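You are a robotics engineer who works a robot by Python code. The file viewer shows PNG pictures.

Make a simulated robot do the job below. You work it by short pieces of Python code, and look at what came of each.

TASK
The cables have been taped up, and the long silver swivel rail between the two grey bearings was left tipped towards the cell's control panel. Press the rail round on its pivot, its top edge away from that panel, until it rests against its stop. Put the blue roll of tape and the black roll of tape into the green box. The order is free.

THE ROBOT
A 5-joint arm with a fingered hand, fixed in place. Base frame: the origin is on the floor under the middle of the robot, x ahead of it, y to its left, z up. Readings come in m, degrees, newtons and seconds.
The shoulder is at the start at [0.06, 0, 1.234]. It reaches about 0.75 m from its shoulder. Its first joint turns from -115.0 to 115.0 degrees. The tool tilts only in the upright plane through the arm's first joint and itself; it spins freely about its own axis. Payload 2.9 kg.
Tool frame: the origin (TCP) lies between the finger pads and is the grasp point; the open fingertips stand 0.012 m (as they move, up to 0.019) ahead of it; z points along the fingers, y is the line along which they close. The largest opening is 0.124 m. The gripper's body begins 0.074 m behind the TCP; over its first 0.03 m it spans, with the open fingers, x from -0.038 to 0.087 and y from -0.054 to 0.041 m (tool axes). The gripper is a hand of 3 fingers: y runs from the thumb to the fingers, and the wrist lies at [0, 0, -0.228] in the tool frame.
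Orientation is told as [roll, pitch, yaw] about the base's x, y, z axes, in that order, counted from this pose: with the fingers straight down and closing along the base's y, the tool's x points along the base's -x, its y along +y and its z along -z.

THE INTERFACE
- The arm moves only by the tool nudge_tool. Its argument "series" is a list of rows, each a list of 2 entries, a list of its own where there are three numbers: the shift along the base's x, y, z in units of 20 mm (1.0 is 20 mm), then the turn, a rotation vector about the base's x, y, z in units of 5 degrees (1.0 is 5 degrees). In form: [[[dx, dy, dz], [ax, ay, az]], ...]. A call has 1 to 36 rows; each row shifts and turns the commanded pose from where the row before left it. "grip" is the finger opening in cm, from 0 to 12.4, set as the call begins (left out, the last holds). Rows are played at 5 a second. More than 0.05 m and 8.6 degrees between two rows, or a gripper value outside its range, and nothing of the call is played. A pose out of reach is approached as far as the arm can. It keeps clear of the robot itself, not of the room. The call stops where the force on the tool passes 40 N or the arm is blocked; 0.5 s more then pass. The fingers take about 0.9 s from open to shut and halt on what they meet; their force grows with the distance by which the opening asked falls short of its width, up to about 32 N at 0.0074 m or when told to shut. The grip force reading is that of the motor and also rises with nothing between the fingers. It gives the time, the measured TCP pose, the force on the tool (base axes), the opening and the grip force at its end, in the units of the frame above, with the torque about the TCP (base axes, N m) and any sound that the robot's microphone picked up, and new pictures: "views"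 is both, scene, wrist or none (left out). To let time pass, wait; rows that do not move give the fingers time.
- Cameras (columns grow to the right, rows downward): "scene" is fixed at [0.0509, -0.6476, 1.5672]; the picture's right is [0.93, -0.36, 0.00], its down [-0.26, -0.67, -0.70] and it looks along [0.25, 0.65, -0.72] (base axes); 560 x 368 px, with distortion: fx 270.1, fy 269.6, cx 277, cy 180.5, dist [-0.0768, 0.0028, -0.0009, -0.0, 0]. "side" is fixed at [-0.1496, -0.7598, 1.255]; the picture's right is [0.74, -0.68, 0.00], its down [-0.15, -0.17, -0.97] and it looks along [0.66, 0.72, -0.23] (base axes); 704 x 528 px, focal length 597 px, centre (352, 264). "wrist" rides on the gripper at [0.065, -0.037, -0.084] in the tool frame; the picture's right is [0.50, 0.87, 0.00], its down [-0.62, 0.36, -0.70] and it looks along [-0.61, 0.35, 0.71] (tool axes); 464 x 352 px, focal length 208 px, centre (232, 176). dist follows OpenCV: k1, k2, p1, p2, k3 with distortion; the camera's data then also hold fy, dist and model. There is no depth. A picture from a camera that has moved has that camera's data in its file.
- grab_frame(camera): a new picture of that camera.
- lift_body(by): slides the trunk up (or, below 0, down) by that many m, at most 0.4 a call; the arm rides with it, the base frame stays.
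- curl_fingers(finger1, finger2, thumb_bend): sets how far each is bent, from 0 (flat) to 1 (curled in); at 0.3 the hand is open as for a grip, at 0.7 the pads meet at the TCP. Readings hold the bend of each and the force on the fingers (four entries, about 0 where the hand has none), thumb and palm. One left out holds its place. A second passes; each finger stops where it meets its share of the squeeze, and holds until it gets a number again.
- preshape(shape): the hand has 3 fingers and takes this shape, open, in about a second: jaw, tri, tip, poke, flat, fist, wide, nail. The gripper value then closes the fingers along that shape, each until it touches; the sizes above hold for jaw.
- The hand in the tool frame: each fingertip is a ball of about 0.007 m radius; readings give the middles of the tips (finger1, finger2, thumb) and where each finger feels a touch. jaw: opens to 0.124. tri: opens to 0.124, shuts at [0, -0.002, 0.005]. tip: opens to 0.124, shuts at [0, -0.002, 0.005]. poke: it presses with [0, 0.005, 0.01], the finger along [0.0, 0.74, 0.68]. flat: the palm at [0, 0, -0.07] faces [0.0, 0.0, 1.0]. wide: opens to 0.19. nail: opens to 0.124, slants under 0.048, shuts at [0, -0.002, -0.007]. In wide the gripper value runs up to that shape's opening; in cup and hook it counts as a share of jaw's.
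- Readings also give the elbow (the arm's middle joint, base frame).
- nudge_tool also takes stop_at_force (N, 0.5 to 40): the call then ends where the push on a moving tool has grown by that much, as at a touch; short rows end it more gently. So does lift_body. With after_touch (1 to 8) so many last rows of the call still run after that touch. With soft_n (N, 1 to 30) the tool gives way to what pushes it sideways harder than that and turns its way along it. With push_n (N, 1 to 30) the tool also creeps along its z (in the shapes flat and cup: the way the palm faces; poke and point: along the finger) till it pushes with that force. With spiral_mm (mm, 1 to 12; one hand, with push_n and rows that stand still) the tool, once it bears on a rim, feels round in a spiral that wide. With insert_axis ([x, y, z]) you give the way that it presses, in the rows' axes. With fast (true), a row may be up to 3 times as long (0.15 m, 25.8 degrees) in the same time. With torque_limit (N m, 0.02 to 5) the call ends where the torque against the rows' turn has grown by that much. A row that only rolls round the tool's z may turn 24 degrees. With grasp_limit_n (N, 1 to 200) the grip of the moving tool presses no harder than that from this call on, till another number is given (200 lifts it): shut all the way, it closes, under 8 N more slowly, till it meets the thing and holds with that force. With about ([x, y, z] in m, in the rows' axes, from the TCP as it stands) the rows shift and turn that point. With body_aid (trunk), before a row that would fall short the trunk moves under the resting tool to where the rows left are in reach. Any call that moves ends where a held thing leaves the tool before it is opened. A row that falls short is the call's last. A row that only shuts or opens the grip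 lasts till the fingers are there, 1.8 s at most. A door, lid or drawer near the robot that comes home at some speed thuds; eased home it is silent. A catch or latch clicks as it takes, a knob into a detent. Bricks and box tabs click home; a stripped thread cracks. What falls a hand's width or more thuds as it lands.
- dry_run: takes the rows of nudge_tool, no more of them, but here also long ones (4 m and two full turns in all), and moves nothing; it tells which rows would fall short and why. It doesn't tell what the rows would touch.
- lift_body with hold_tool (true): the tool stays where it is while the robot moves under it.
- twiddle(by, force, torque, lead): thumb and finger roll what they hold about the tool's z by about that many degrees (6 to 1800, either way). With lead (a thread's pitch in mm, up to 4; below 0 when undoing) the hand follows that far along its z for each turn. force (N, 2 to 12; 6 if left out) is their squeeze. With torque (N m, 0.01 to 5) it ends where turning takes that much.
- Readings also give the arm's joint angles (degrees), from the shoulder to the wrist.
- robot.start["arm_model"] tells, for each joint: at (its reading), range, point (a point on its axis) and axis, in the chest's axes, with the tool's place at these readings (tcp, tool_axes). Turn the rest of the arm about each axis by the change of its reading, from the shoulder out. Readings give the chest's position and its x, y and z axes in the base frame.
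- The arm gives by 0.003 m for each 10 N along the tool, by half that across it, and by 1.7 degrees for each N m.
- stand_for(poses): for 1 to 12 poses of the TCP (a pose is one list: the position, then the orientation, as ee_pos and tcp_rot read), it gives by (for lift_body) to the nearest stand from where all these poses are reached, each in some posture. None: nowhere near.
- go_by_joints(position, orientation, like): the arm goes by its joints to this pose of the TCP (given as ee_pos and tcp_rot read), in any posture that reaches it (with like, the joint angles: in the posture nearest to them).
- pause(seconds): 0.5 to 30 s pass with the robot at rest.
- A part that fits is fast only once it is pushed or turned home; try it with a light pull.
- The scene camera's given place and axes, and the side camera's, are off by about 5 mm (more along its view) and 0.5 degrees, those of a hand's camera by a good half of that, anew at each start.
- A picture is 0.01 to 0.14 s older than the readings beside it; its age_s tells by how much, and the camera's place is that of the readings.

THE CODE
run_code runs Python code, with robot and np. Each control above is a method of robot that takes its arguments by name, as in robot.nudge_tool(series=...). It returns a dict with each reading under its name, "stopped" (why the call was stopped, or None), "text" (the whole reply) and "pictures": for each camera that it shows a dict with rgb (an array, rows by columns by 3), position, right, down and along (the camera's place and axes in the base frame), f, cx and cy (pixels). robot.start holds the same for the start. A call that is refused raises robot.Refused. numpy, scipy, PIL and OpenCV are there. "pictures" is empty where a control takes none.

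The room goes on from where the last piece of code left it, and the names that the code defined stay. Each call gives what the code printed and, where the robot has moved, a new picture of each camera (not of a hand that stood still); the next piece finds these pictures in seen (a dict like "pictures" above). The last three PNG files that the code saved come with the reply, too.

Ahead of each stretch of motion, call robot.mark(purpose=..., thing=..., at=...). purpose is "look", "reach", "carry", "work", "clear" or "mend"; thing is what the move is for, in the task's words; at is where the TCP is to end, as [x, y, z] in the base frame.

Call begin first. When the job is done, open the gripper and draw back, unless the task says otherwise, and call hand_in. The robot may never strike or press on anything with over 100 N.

Request:
begin()

```text
The code runs in /workdir/runs/start0.
t: 0.0
ee_pos: [0.3769, -0.1615, 1.269]
tcp_rot: [0.0, 0.0, 0.0]
ft_force: [-0.1, -0.4, -0.7]
ft_torque: [0.01, -0.01, -0.01]
gripper_width: 0.1241
finger_force: 0.0
shape: jaw
bend: [0.3, 0.3, 0.3]
finger forces: [0.0, 0.0, 0.0, 0.0, 0.0, 0.1]
fingertips: [[0.0595, 0.0345, 0.0049], [-0.0576, 0.0335, 0.0053], [0.0003, -0.0696, 0.0052]]
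joint angles: [27.1, 19.4, 0.0, 79.6, 0.0, 81.0, -117.0]
elbow: [0.1741, -0.0611, 1.4988]
trunk travel left (down, up): [-0.775, 0.215]
chest position: [-0.0001, 0.0009, 1.2349]
chest axes: [[1.0, -0.0004, -0.0003], [0.0004, 1.0, -0.0005], [0.0003, 0.0005, 1.0]]
at 0 s; pictures: scene, wrist, side
```

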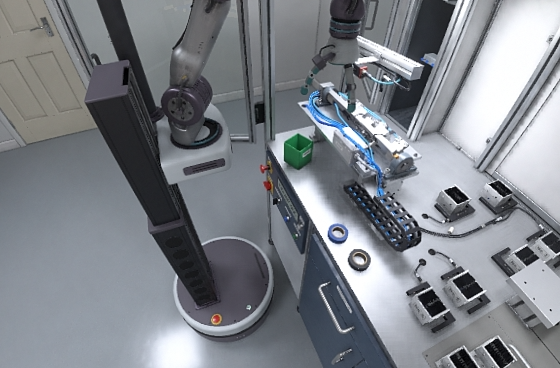

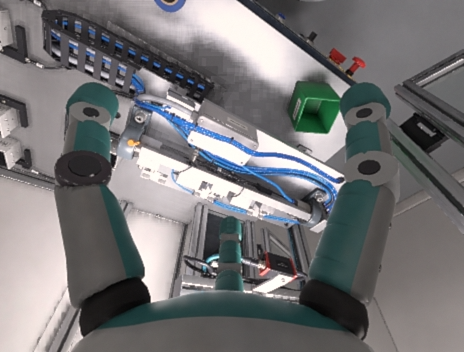

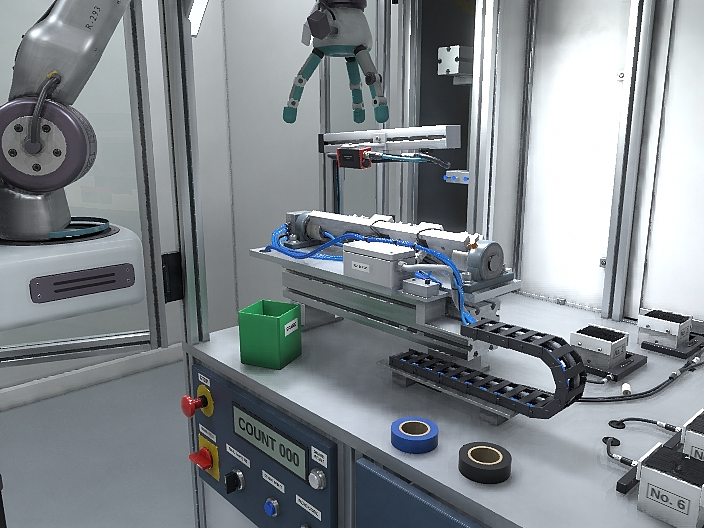

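```python
import numpy as np, cv2
from PIL import Image
S=robot.start
print(S.keys())
for k,v in S['pictures'].items():
    print(k,{a:(b if a!='rgb' else b.shape) for a,b in v.items()})
print(S['arm_model'])
def crop(img,box,scale,name,grid=None):
    x0,y0,x1,y1=box
    im=cv2.resize(np.ascontiguousarray(img[y0:y1,x0:x1]),None,fx=scale,fy=scale,interpolation=cv2.INTER_CUBIC)
    if grid:
        for x in range((x0//grid+1)*grid,x1,grid):
            X=int((x-x0+0.5)*scale); cv2.line(im,(X,0),(X,8),(255,255,0),1); cv2.putText(im,str(x),(X-12,20),0,0.4,(255,255,0),1)
        for y in range((y0//grid+1)*grid,y1,grid):
            Y=int((y-y0+0.5)*scale); cv2.line(im,(0,Y),(8,Y),(255,255,0),1); cv2.putText(im,str(y),(10,Y+4),0,0.4,(255,255,0),1)
    Image.fromarray(im).save(name)
P0=S['pictures']
crop(P0['side']['rgb'],(240,180,540,340),4,'a.png',20)
crop(P0['scene']['rgb'],(270,60,440,290),5,'b.png',20)
crop(P0['wrist']['rgb'],(100,60,380,260),4,'c.png',20)
```

```text
dict_keys(['stopped', 'text', 't', 'ee_pos', 'tcp_rot', 'ft_force', 'ft_torque', 'gripper_width', 'finger_force', 'shape', 'bend', 'finger forces', 'fingertips', 'joint angles', 'elbow', 'trunk travel left (down, up)', 'chest position', 'chest axes', 'pictures', 'arm_model'])
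scene {'position': array([ 0.0509, -0.6476,  1.5672]), 'right': array([ 0.9333, -0.3592,  0.    ]), 'down': array([-0.2577, -0.6696, -0.6966]), 'along': array([ 0.2502,  0.6501, -0.7175]), 'f': 270.1, 'cx': 277.0, 'cy': 180.5, 'fy': 269.6, 'dist': array([-0.0768,  0.0028, -0.0009, -0.    ,  0.    ]), 'model': 'radial', 'age_s': 0.107, 'rgb': (368, 560, 3)}
wrist {'position': array([ 0.3126, -0.1982,  1.3514]), 'right': array([-4.999e-01,  8.661e-01, -7.000e-04]), 'down': array([0.6169, 0.3566, 0.7016]), 'along': array([ 0.6078,  0.3504, -0.7126]), 'f': 207.9, 'cx': 232.0, 'cy': 176.0, 'age_s': 0.11, 'rgb': (352, 464, 3)}
side {'position': array([-0.1496, -0.7598,  1.255 ]), 'right': array([ 0.7369, -0.676 ,  0.    ]), 'down': array([-0.1542, -0.1681, -0.9736]), 'along': array([ 0.6582,  0.7175, -0.2281]), 'f': 596.6, 'cx': 352.0, 'cy': 264.0, 'age_s': 0.118, 'rgb': (528, 704, 3)}
{'at': [27.05, 19.41, 0.0, 79.61, 0.0, 80.96, -117.02], 'range': [[-112.0, 112.0], [-18.0, 155.0], [0.0, 0.0], [2.0, 147.0], [0.0, 0.0], [-115.0, 115.0], [-172.0, 172.0]], 'point': [[0.0597, -0.0006, -0.0999], [0.0596, -0.0006, 0.0001], [0.0857, -0.014, 0.0833], [0.1742, -0.0593, 0.2663], [0.2425, -0.0942, 0.2875], [0.3778, -0.1632, 0.2633], [0.3778, -0.1632, 0.1933]], 'axis': [[0.0003, 0.0005, -1.0], [0.4548, 0.8906, 0.0006], [0.0, 0.0, 0.0], [0.4548, 0.8906, 0.0006], [0.0, 0.0, 0.0], [0.4548, 0.8906, 0.0006], [0.0004, 0.0004, -1.0]], 'slides': [False, False, False, False, False, False, False], 'tcp': [0.3779, -0.1631, 0.0352], 'tool_axes': [[-1.0, 0.0005, -0.0004], [0.0005, 1.0, 0.0004], [0.0004, 0.0004, -1.0]]}
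at 0 s; pictures: a.png, b.png, c.png
```

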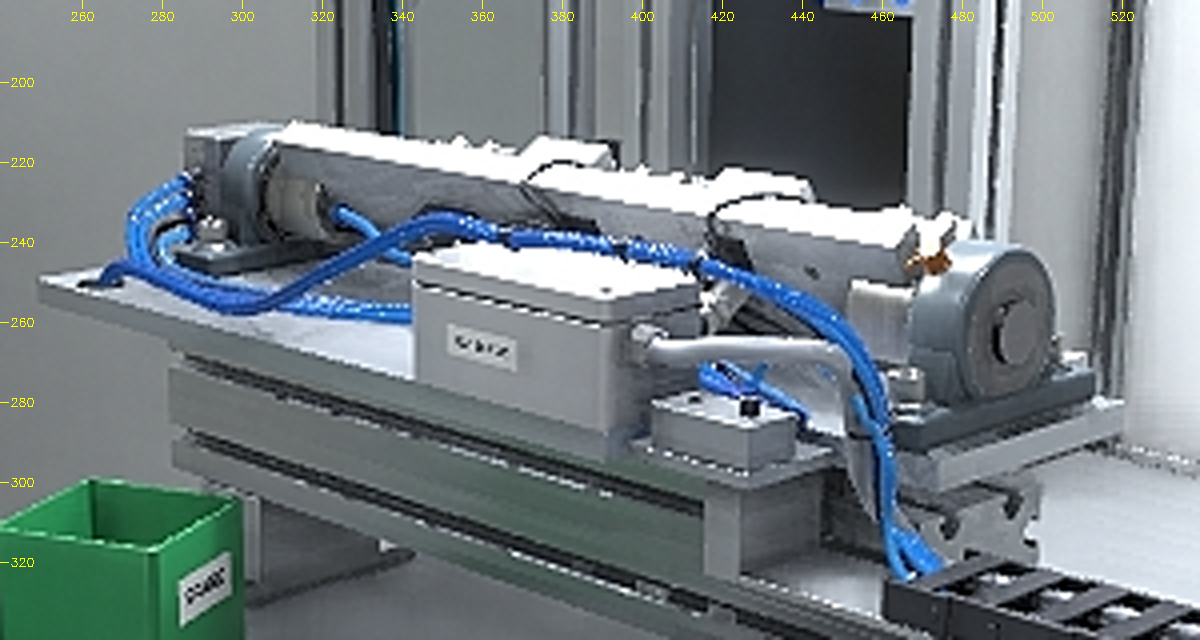

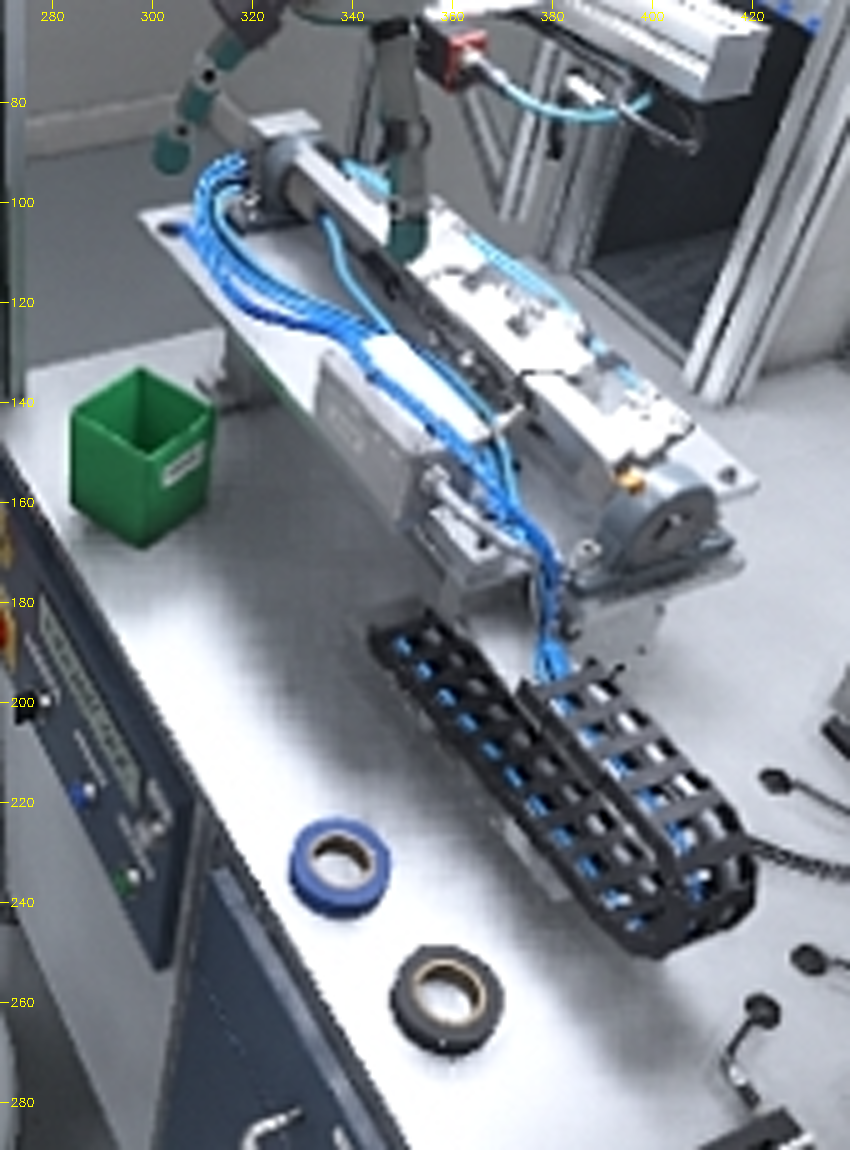

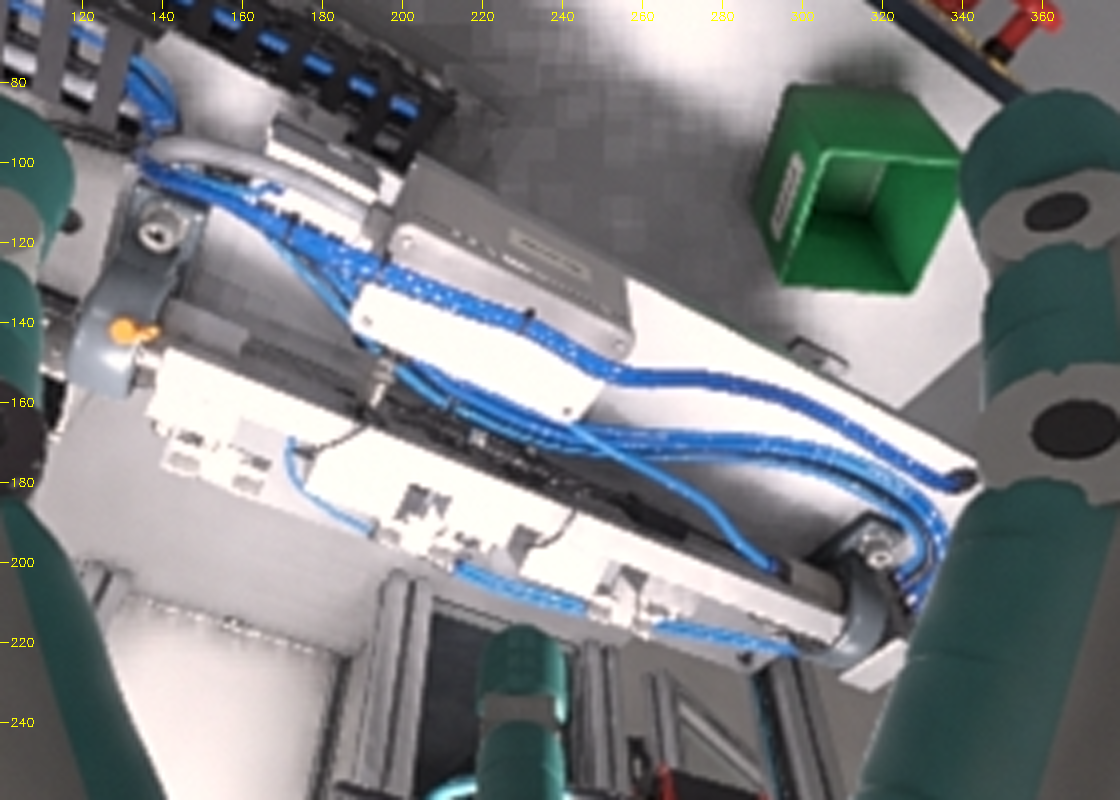

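```python
def grab(cam,n=6):
    ims=[];
    for i in range(n):
        r=robot.grab_frame(camera=cam)
        p=r['pictures'][cam]; ims.append(p['rgb'].astype(float))
    p=dict(p); p['rgb']=np.clip(np.mean(ims,0),0,255).astype(np.uint8)
    return p
def ray(p,u,v):
    fy=p.get('fy',p['f'])
    if 'dist' in p and p['dist'] is not None:
        K=np.array([[p['f'],0,p['cx']],[0,fy,p['cy']],[0,0,1]])
        x,y=cv2.undistortPoints(np.array([[[u,v]]],float),K,np.array(p['dist'],float))[0,0]
    else:
        x=(u-p['cx'])/p['f'];y=(v-p['cy'])/fy
    d=x*np.array(p['right'])+y*np.array(p['down'])+np.array(p['along'])
    return np.array(p['position']),d/np.linalg.norm(d)
def proj(p,X):
    X=np.atleast_2d(X)-np.array(p['position'])
    c=np.c_[X@p['right'],X@p['down'],X@p['along']]
    fy=p.get('fy',p['f'])
    K=np.array([[p['f'],0,p['cx']],[0,fy,p['cy']],[0,0,1]])
    d=np.array(p.get('dist',np.zeros(5)),float)
    uv,_=cv2.projectPoints(c,np.zeros(3),np.zeros(3),K,d)
    return uv[:,0]
def tri(obs):
    A=np.zeros((3,3));b=np.zeros(3)
    for p,u,v in obs:
        o,d=ray(p,u,v);M=np.eye(3)-np.outer(d,d);A+=M;b+=M@o
    X=np.linalg.solve(A,b)
    return X.round(4),[ (proj(p,X)[0]-[u,v]).round(1) for p,u,v in obs]
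def onz(p,u,v,z):
    o,d=ray(p,u,v);return o+d*(z-o[2])/d[2]
A0={c:grab(c,8) for c in ['scene','side','wrist']}
crop(A0['side']['rgb'],(380,400,530,500),7,'a.png',10)
crop(A0['scene']['rgb'],(315,212,385,282),12,'b.png',10)
crop(A0['side']['rgb'],(225,285,325,380),9,'c.png',10)
```

```text
at 0 s; pictures: a.png, b.png, c.png
```

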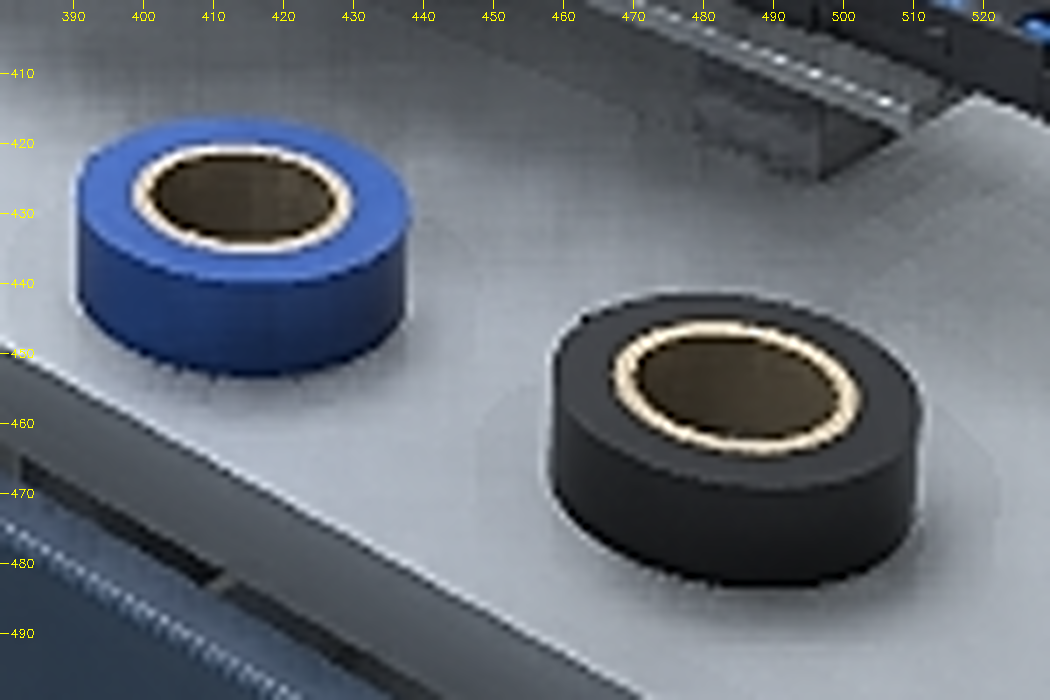

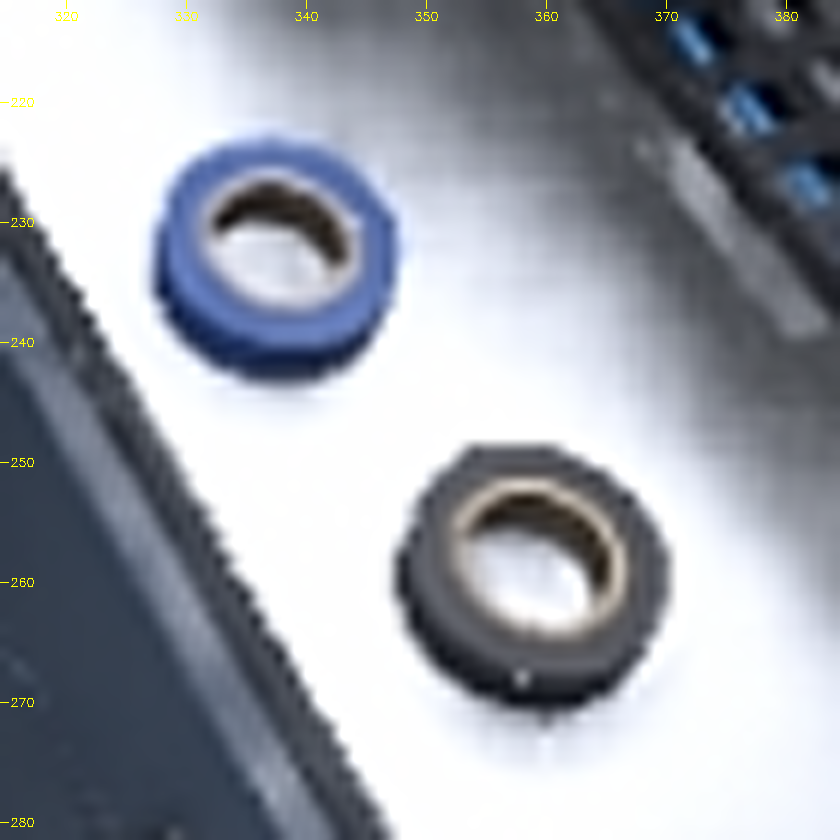

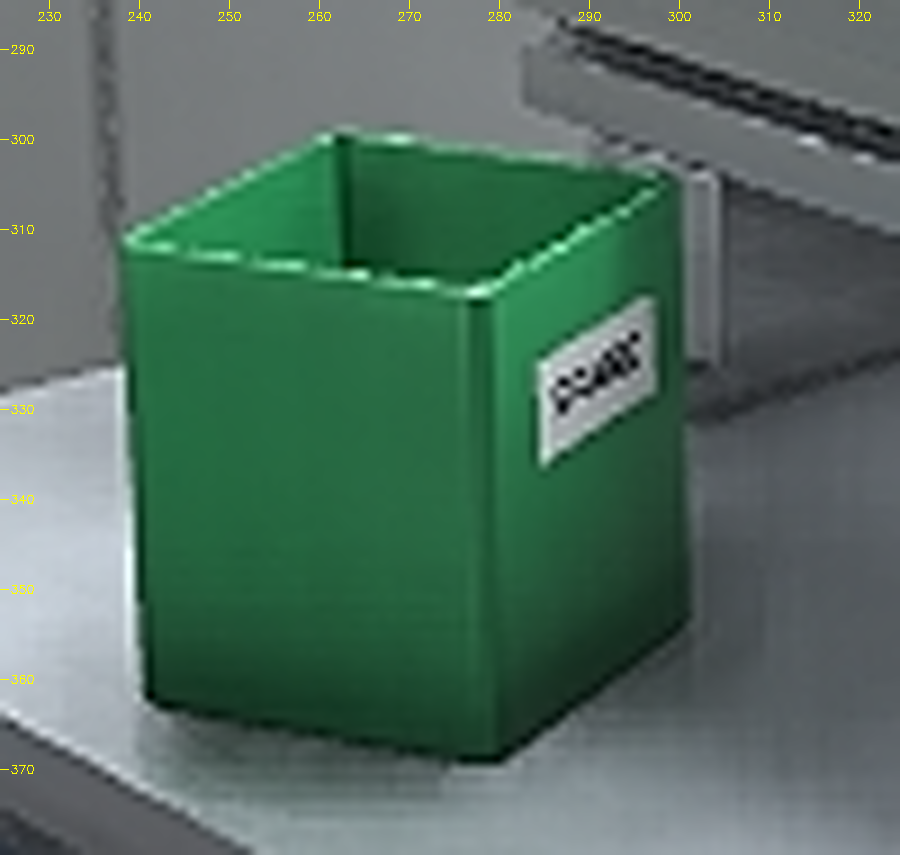

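```python
crop(A0['scene']['rgb'],(275,125,325,175),16,'a.png',10)
crop(A0['wrist']['rgb'],(280,70,350,140),12,'b.png',10)
crop(A0['wrist']['rgb'],(0,0,464,352),2,'c.png',20)
```

```text
at 0 s; pictures: a.png, b.png, c.png
```

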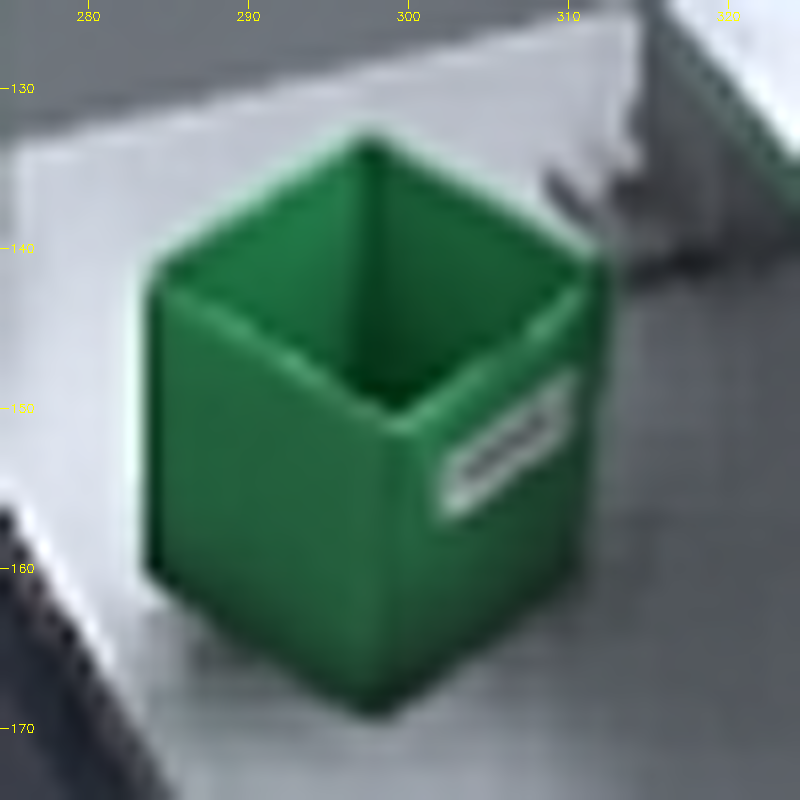

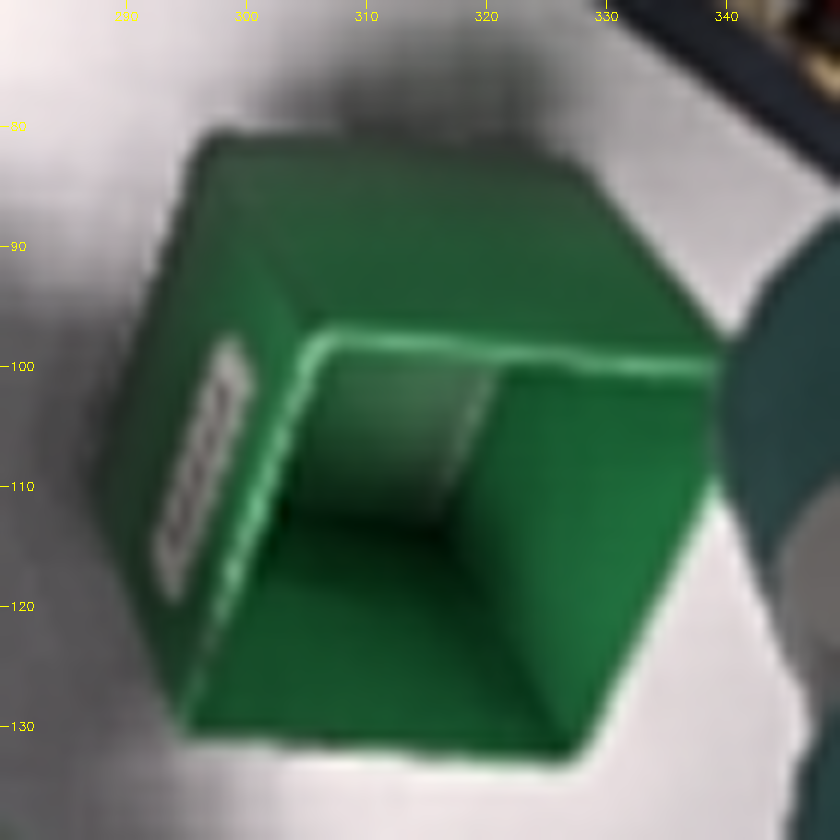

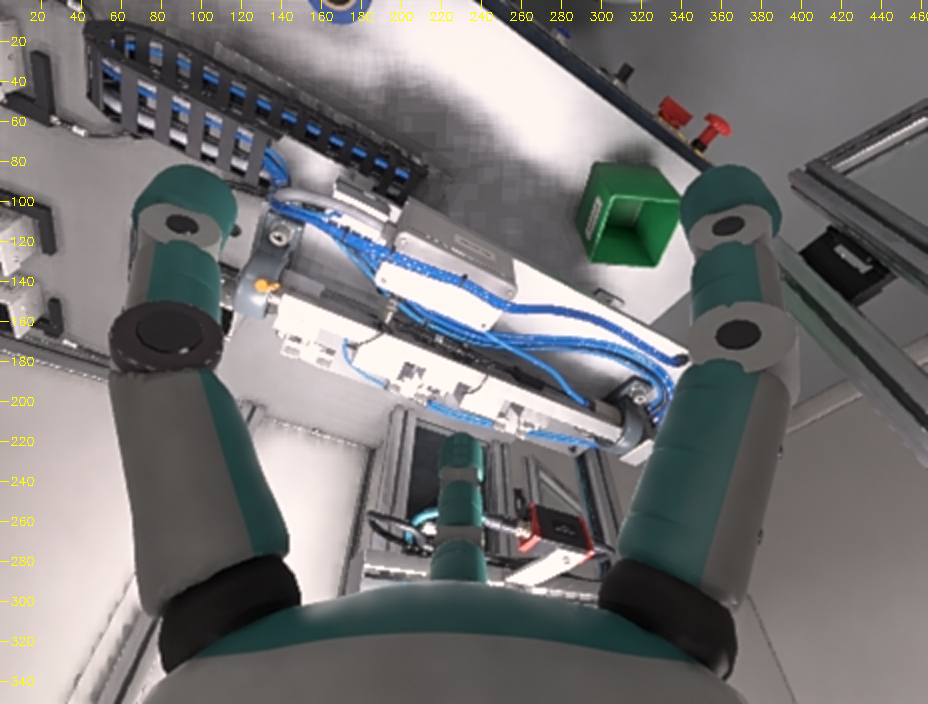

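```python
sd,sc,wr=A0['side'],A0['scene'],A0['wrist']
print('near',tri([(sd,278,317),(sc,299.3,151),(wr,306,97.5)]))
print('left',tri([(sd,238.5,311),(sc,284,142),(wr,341,100.5)]))
print('far',tri([(sd,262,299.3),(sc,297.7,133),(wr,327.5,133)]))
print('right',tri([(sd,300,304),(sc,312.3,141.3),(wr,294.7,130.5)]))
print('near bottom',tri([(sd,279,369.5),(sc,298,169.5),(wr,297,80.5)]))
print('left bottom',tri([(sd,240.5,362.5),(sc,283.7,160.5),(wr,327.5,83.3)]))
print('right bottom',tri([(sd,301.5,354),(sc,310.7,160),(wr,287,110)]))
print('blue',tri([(sd,414.3,428),(sc,337.8,231.6)]))
print('black',tri([(sd,484.8,455),(sc,359.4,257.9)]))
print('orange', tri([(sd,472,245.5),(sc,395.3,155.5),(wr,131,142)]))
print('bolt', tri([(sd,465.5,273),(sc,387,169),(wr,138.5,117.5)]))
print('bolt far', tri([(sd,292.5,235.5),(sc,320,98.5),(wr,319,198)]))
```

```text
near (array([0.3954, 0.0199, 0.9457]), [array([-1.7, -1.1]), array([0.5, 0.8]), array([-0.1,  0.6])])
left (array([0.3631, 0.0862, 0.9471]), [array([-0.6, -0.8]), array([0.5, 0.9]), array([1. , 0.4])])
far (array([0.4328, 0.1207, 0.9466]), [array([-1.3, -1. ]), array([0.1, 0.8]), array([-0.4,  0.8])])
right (array([0.4641, 0.0517, 0.9469]), [array([-2.4, -1.1]), array([0.8, 1. ]), array([-0.1,  0.5])])
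near bottom (array([0.3959, 0.0226, 0.8516]), [array([-1.8, -1.2]), array([0.2, 0.8]), array([-0.6,  0.8])])
left bottom (array([0.3637, 0.0893, 0.8527]), [array([-0.9, -1. ]), array([0.2, 0.8]), array([0. , 0.6])])
right bottom (array([0.4642, 0.0504, 0.8537]), [array([-2.4, -1.4]), array([0.4, 1.1]), array([-0.5,  1. ])])
blue (array([ 0.3922, -0.2866,  0.8665]), [array([-1.9, -0.4]), array([0.8, 0.4])])
black (array([ 0.4053, -0.3882,  0.8666]), [array([-2.2, -0.4]), array([0.8, 0.5])])
orange (array([ 0.5616, -0.2407,  1.0815]), [array([-2.6, -0.5]), array([0.3, 1.4]), array([-0.9,  1.8])])
bolt (array([ 0.5404, -0.2469,  1.0436]), [array([-2.6,  0. ]), array([-0.,  1.]), array([-1.6,  1.9])])
bolt far (array([0.5402, 0.167 , 1.0453]), [array([-0.9, -1.2]), array([-0.2,  1.8]), array([0., 2.])])
at 0 s; pictures: none, as the robot has not moved
```

```python
from scipy.spatial.transform import Rotation as Rot
R0=np.diag([-1.,1,-1])
def toolR(rpy): return Rot.from_euler('xyz',rpy,degrees=True).as_matrix()@R0
def tips(r): return np.array(r['ee_pos'])+np.array(r['fingertips'])@toolR(r['tcp_rot']).T
T=tips(S);print(T)
def cropm(p,box,scale,name,pts=None,grid=10,lines=None,gamma=None):
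    x0,y0,x1,y1=box
    img=p['rgb']
    if gamma: img=(255*(img/255.)**gamma).astype(np.uint8)
    crop(img,box,scale,name,grid)
    im=np.array(Image.open(name))
    f=lambda q:(int(round((q[0]-x0+.5)*scale)),int(round((q[1]-y0+.5)*scale)))
    if pts is not None:
        for q in proj(p,np.array(pts)): cv2.circle(im,f(q),3,(255,0,0),-1)
    if lines is not None:
        for L in lines:
            q=proj(p,np.array(L))
            for a,b in zip(q[:-1],q[1:]): cv2.line(im,f(a),f(b),(255,0,255),1)
    Image.fromarray(im).save(name)
cropm(sd,(270,40,410,140),7,'a.png',T)
cropm(sc,(290,40,380,125),10,'b.png',T)
cropm(sd,(410,210,530,310),9,'c.png',gamma=1.5)
print(proj(sd,T),proj(sc,T),proj(wr,T))
```

```text
[[ 0.3174 -0.127   1.2641]
 [ 0.4345 -0.128   1.2637]
 [ 0.3766 -0.2311  1.2638]]
[[286.28493942 116.88459533]
 [354.37451021 117.84985272]
 [377.02507155 116.77724612]] [[303.54948535  91.97273316]
 [347.00969605  84.48012791]
 [349.38638467 109.56822375]] [[368.93199279 100.06817744]
 [231.90171489 225.92046706]
 [ 92.09471525  97.95032975]]
at 0 s; pictures: a.png, b.png, c.png
```

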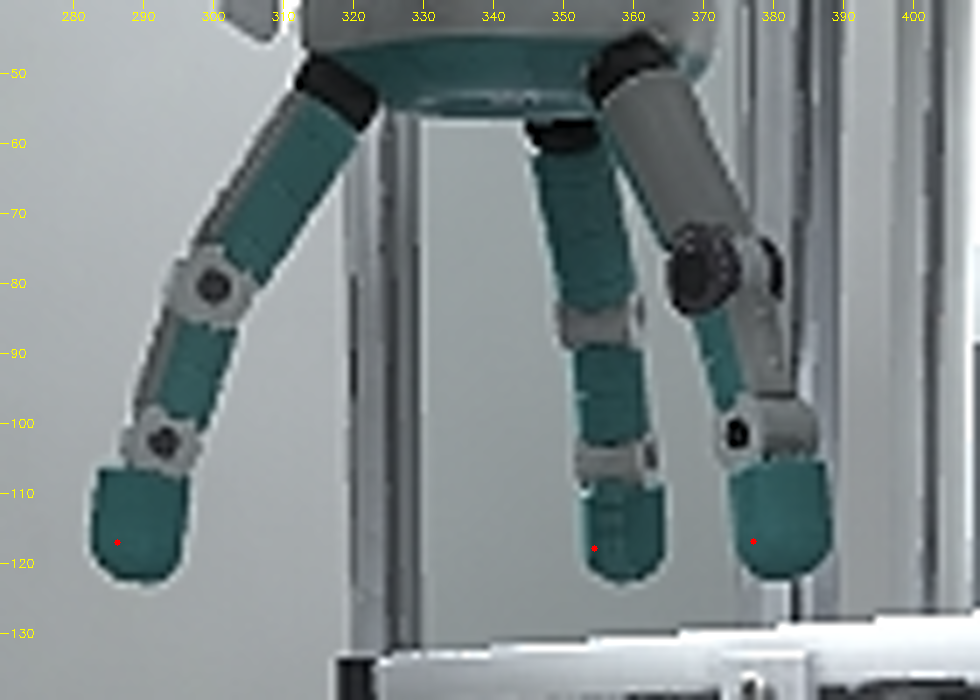

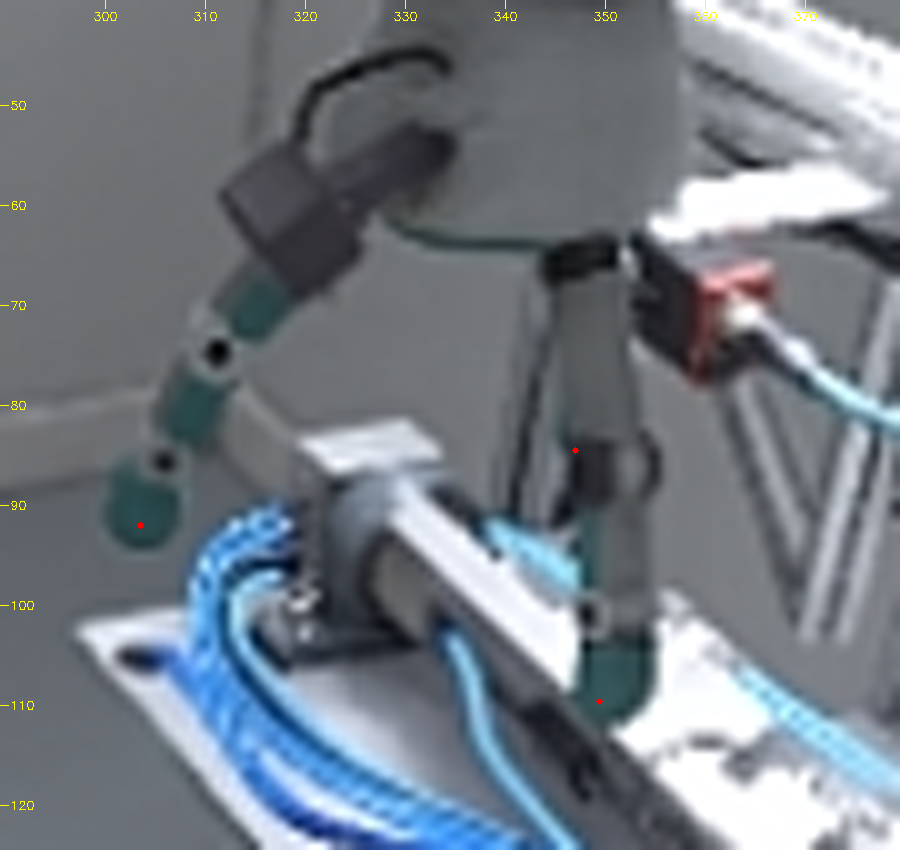

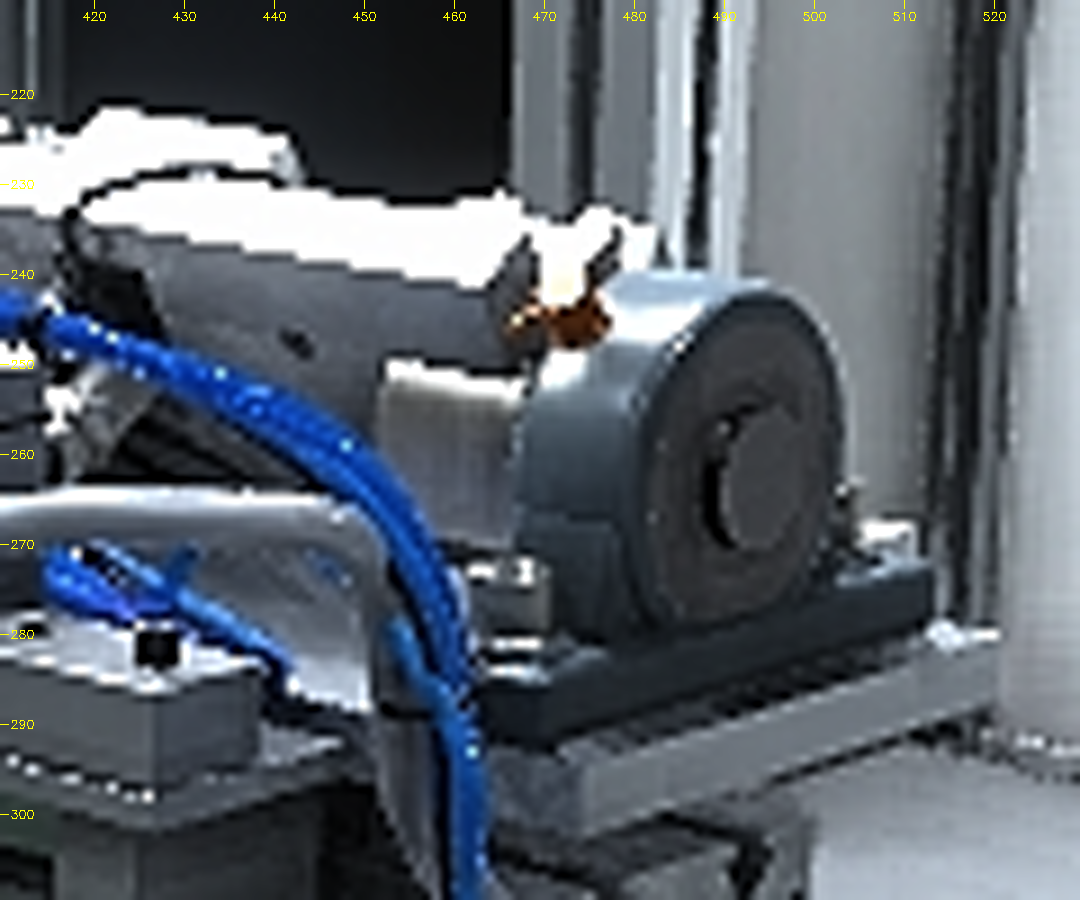

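```python
from scipy.optimize import least_squares
def adj(p,d):
    q=dict(p);R=Rot.from_rotvec(np.radians(d[3:])).as_matrix()
    q['position']=np.array(p['position'])+d[:3]
    for k in('right','down','along'): q[k]=R@np.array(p[k])
    return q
cams={'sd':sd,'sc':sc,'wr':wr}
ties={'near':dict(sd=(278,317),sc=(299.3,151),wr=(306,97.5)),
'left':dict(sd=(238.5,311),sc=(284,142)),
'far':dict(sd=(262,299.3),sc=(297.7,133),wr=(327.5,133)),
'right':dict(sd=(300,304),sc=(312.3,141.3),wr=(294.7,130.5)),
'nb':dict(sd=(279,369.5),sc=(298,169.5),wr=(297,80.5)),
'lb':dict(sd=(240.5,362.5),sc=(283.7,160.5),wr=(327.5,83.3)),
'rb':dict(sd=(301.5,354),sc=(310.7,160),wr=(287,110)),
'blue':dict(sd=(414.3,428),sc=(337.8,231.6)),
'black':dict(sd=(484.8,455),sc=(359.4,257.9)),
'orange':dict(sd=(473.5,245),sc=(395.3,155.5),wr=(130.5,142)),
'bolt':dict(sd=(465.5,273),sc=(387,169),wr=(138.5,117.5)),
'boltf':dict(sd=(292.5,235.5),sc=(320,99.5),wr=(319,198))}
known=[('sd',T[0],(289.3,116)),('sd',T[1],(358.8,117)),('sd',T[2],(380.8,115.5)),('sc',T[0],(303.7,90.7)),('sc',T[2],(350.8,108.3))]
def bundle(cams,ties,known,wrs=('wr',)):
    names=list(cams);tn=list(ties)
    X0=np.array([tri([(cams[c],*uv) for c,uv in ties[t].items()])[0] for t in tn])
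    def un(x):
        C={n:adj(cams[n],x[6*i:6*i+6]) for i,n in enumerate(names)}
        return C,x[6*len(names):].reshape(-1,3)
    def res(x):
        C,X=un(x);r=[]
        for i,n in enumerate(names):
            s=0.55 if n in wrs else 1
            r+=list(x[6*i:6*i+3]/(0.004*s))+list(x[6*i+3:6*i+6]/(0.35*s))
        for t,Xi in zip(tn,X):
            for c,uv in ties[t].items(): r+=list((proj(C[c],Xi)[0]-uv)/0.6)
        for c,Xi,uv in known: r+=list((proj(C[c],Xi)[0]-uv)/0.6)
        return np.array(r)
    o=least_squares(res,np.r_[np.zeros(6*len(names)),X0.ravel()],x_scale='jac')
    C,X=un(o.x)
    return C,dict(zip(tn,X.round(4))),o
C,X,o=bundle(cams,ties,known)
print(o.x[:18].reshape(3,6).round(4),o.cost);print(X)
dsd,dsc,dwr=o.x[:18].reshape(3,6)
sd2,sc2,wr2=C['sd'],C['sc'],C['wr']
cropm(wr,(110,115,230,215),9,'a.png',gamma=3)
cropm(sc,(350,105,425,185),13,'b.png',gamma=2.5)
cropm(sd,(275,200,425,270),8,'c.png',gamma=1.3)
```

```text
[[ 1.200e-03  4.100e-03 -5.000e-04  1.300e-03  9.100e-02  2.171e-01]
 [-1.300e-03  4.000e-04 -1.200e-03 -1.206e-01  1.073e-01 -4.240e-02]
 [-5.000e-04  1.000e-04  2.700e-03  5.160e-02 -3.680e-02  9.010e-02]] 9.065871804340064
{'near': array([0.3946, 0.0232, 0.9428]), 'left': array([0.3603, 0.0897, 0.9449]), 'far': array([0.4321, 0.1256, 0.9432]), 'right': array([0.4644, 0.0555, 0.9435]), 'nb': array([0.3945, 0.0254, 0.849 ]), 'lb': array([0.3622, 0.093 , 0.8497]), 'rb': array([0.4636, 0.0535, 0.8501]), 'blue': array([ 0.3855, -0.2887,  0.8699]), 'black': array([ 0.3984, -0.3893,  0.8704]), 'orange': array([ 0.5605, -0.2406,  1.081 ]), 'bolt': array([ 0.5384, -0.2455,  1.043 ]), 'boltf': array([0.5393, 0.1714, 1.0414])}
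at 0 s; pictures: a.png, b.png, c.png
```

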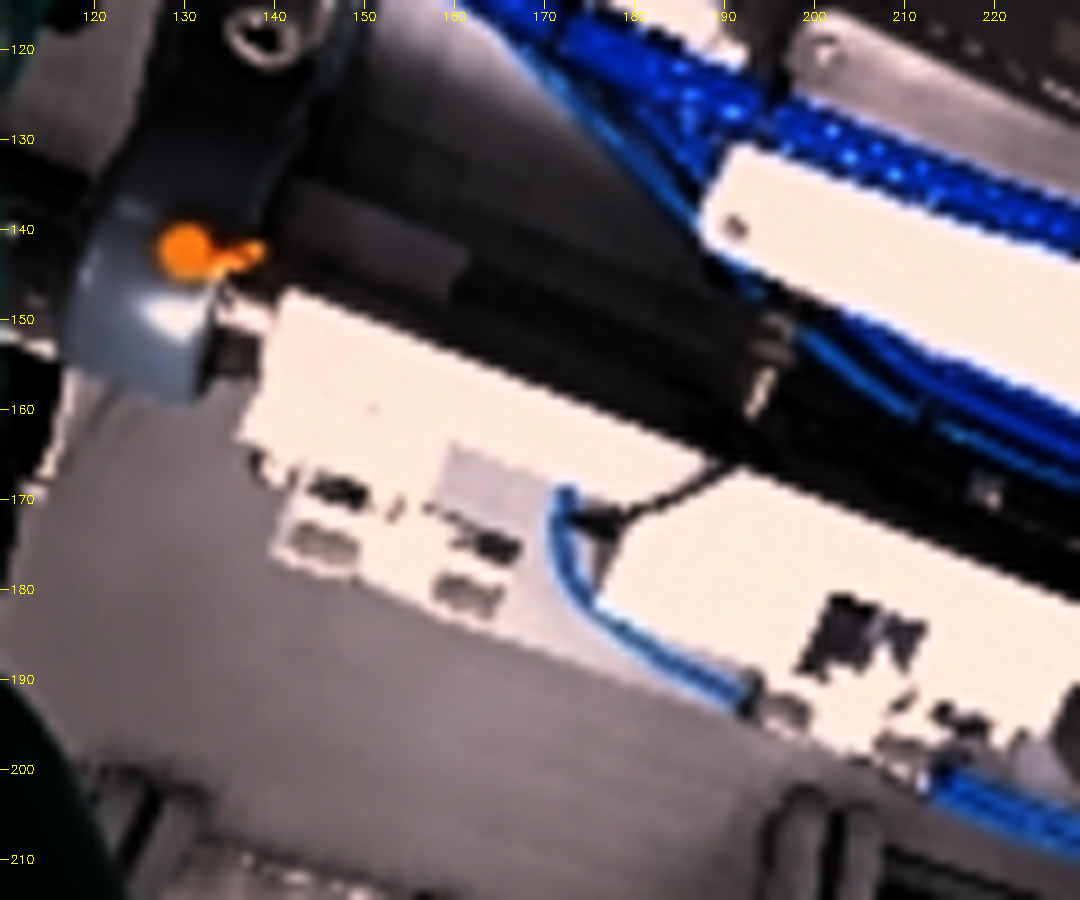

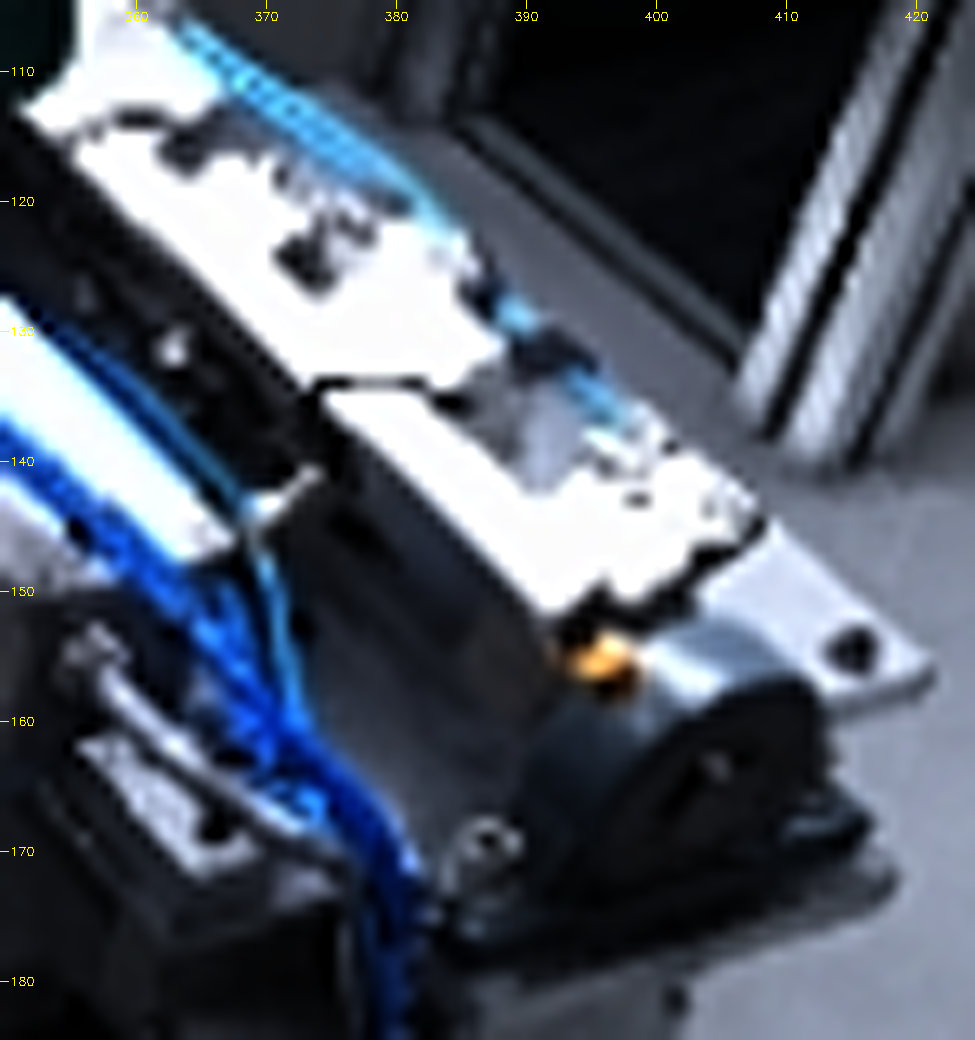

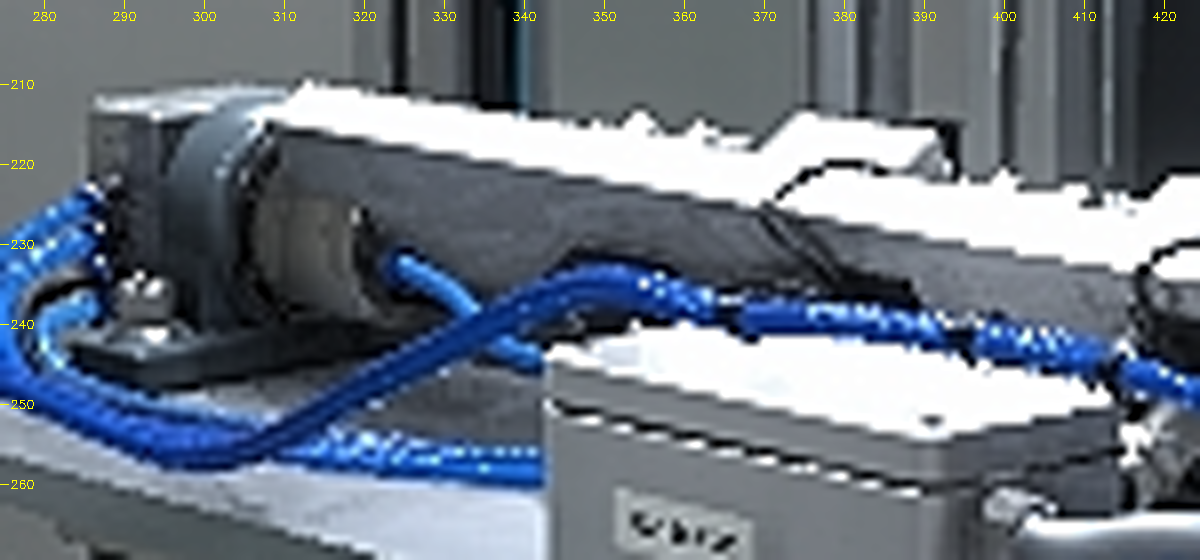

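```python
print('top front near',tri([(sd2,463.5,241.7),(sc2,392,152),(wr2,141.5,146.3)]))
print('top rear near',tri([(sd2,468.5,235.5),(sc2,396,149.3)]))
print('top front far',tri([(sd2,308.5,214.7),(sc2,328.5,91),(wr2,310,214)]))
print('shaft',tri([(sd2,494.5,262.5),(sc2,404.5,164.5)]))
print('tie near',tri([(sd2,417.5,233.5),(sc2,374,134.5),(wr2,190.7,166.5)]))
print('tie far',tri([(sd2,370.5,225.3),(sc2,354.5,115.5),(wr2,243,188.5)]))
print('jbox screw',tri([(sd2,391,252),(wr2,201,120.5)]))
print('cam red', tri([(sd2,361,150),(sc2,358,68)]))
cropm(wr,(200,160,345,260),8,'a.png',gamma=2)
cropm(sd,(300,100,490,230),6,'b.png')
cropm(sc,(330,0,470,120),8,'c.png')
```

```text
top front near (array([ 0.559 , -0.2239,  1.083 ]), [array([-0.2,  0.4]), array([-0.1, -0.2]), array([-0.4,  0.1])])
top rear near (array([ 0.5672, -0.2269,  1.0924]), [array([0.1, 0. ]), array([-0.1, -0. ])])
top front far (array([0.56  , 0.1477, 1.0834]), [array([-0. , -0.2]), array([-0. ,  0.4]), array([0.2, 0.5])])
shaft (array([ 0.5898, -0.2579,  1.0531]), [array([-0.8, -0.1]), array([0.4, 0.2])])
tie near (array([ 0.5566, -0.1383,  1.0851]), [array([ 1.3, -0.2]), array([-0.4, -0.2]), array([ 0.5, -0.3])])
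tie far (array([ 0.5592, -0.0284,  1.0846]), [array([ 1.2, -0.3]), array([-0.1,  0. ]), array([ 0.9, -0.4])])
jbox screw (array([ 0.4751, -0.1573,  1.0699]), [array([ 0.5, -0.2]), array([ 0.5, -0.2])])
cam red (array([0.5939, 0.0415, 1.2093]), [array([-2.2, -0.5]), array([1.2, 0.5])])
at 0 s; pictures: a.png, b.png, c.png
```

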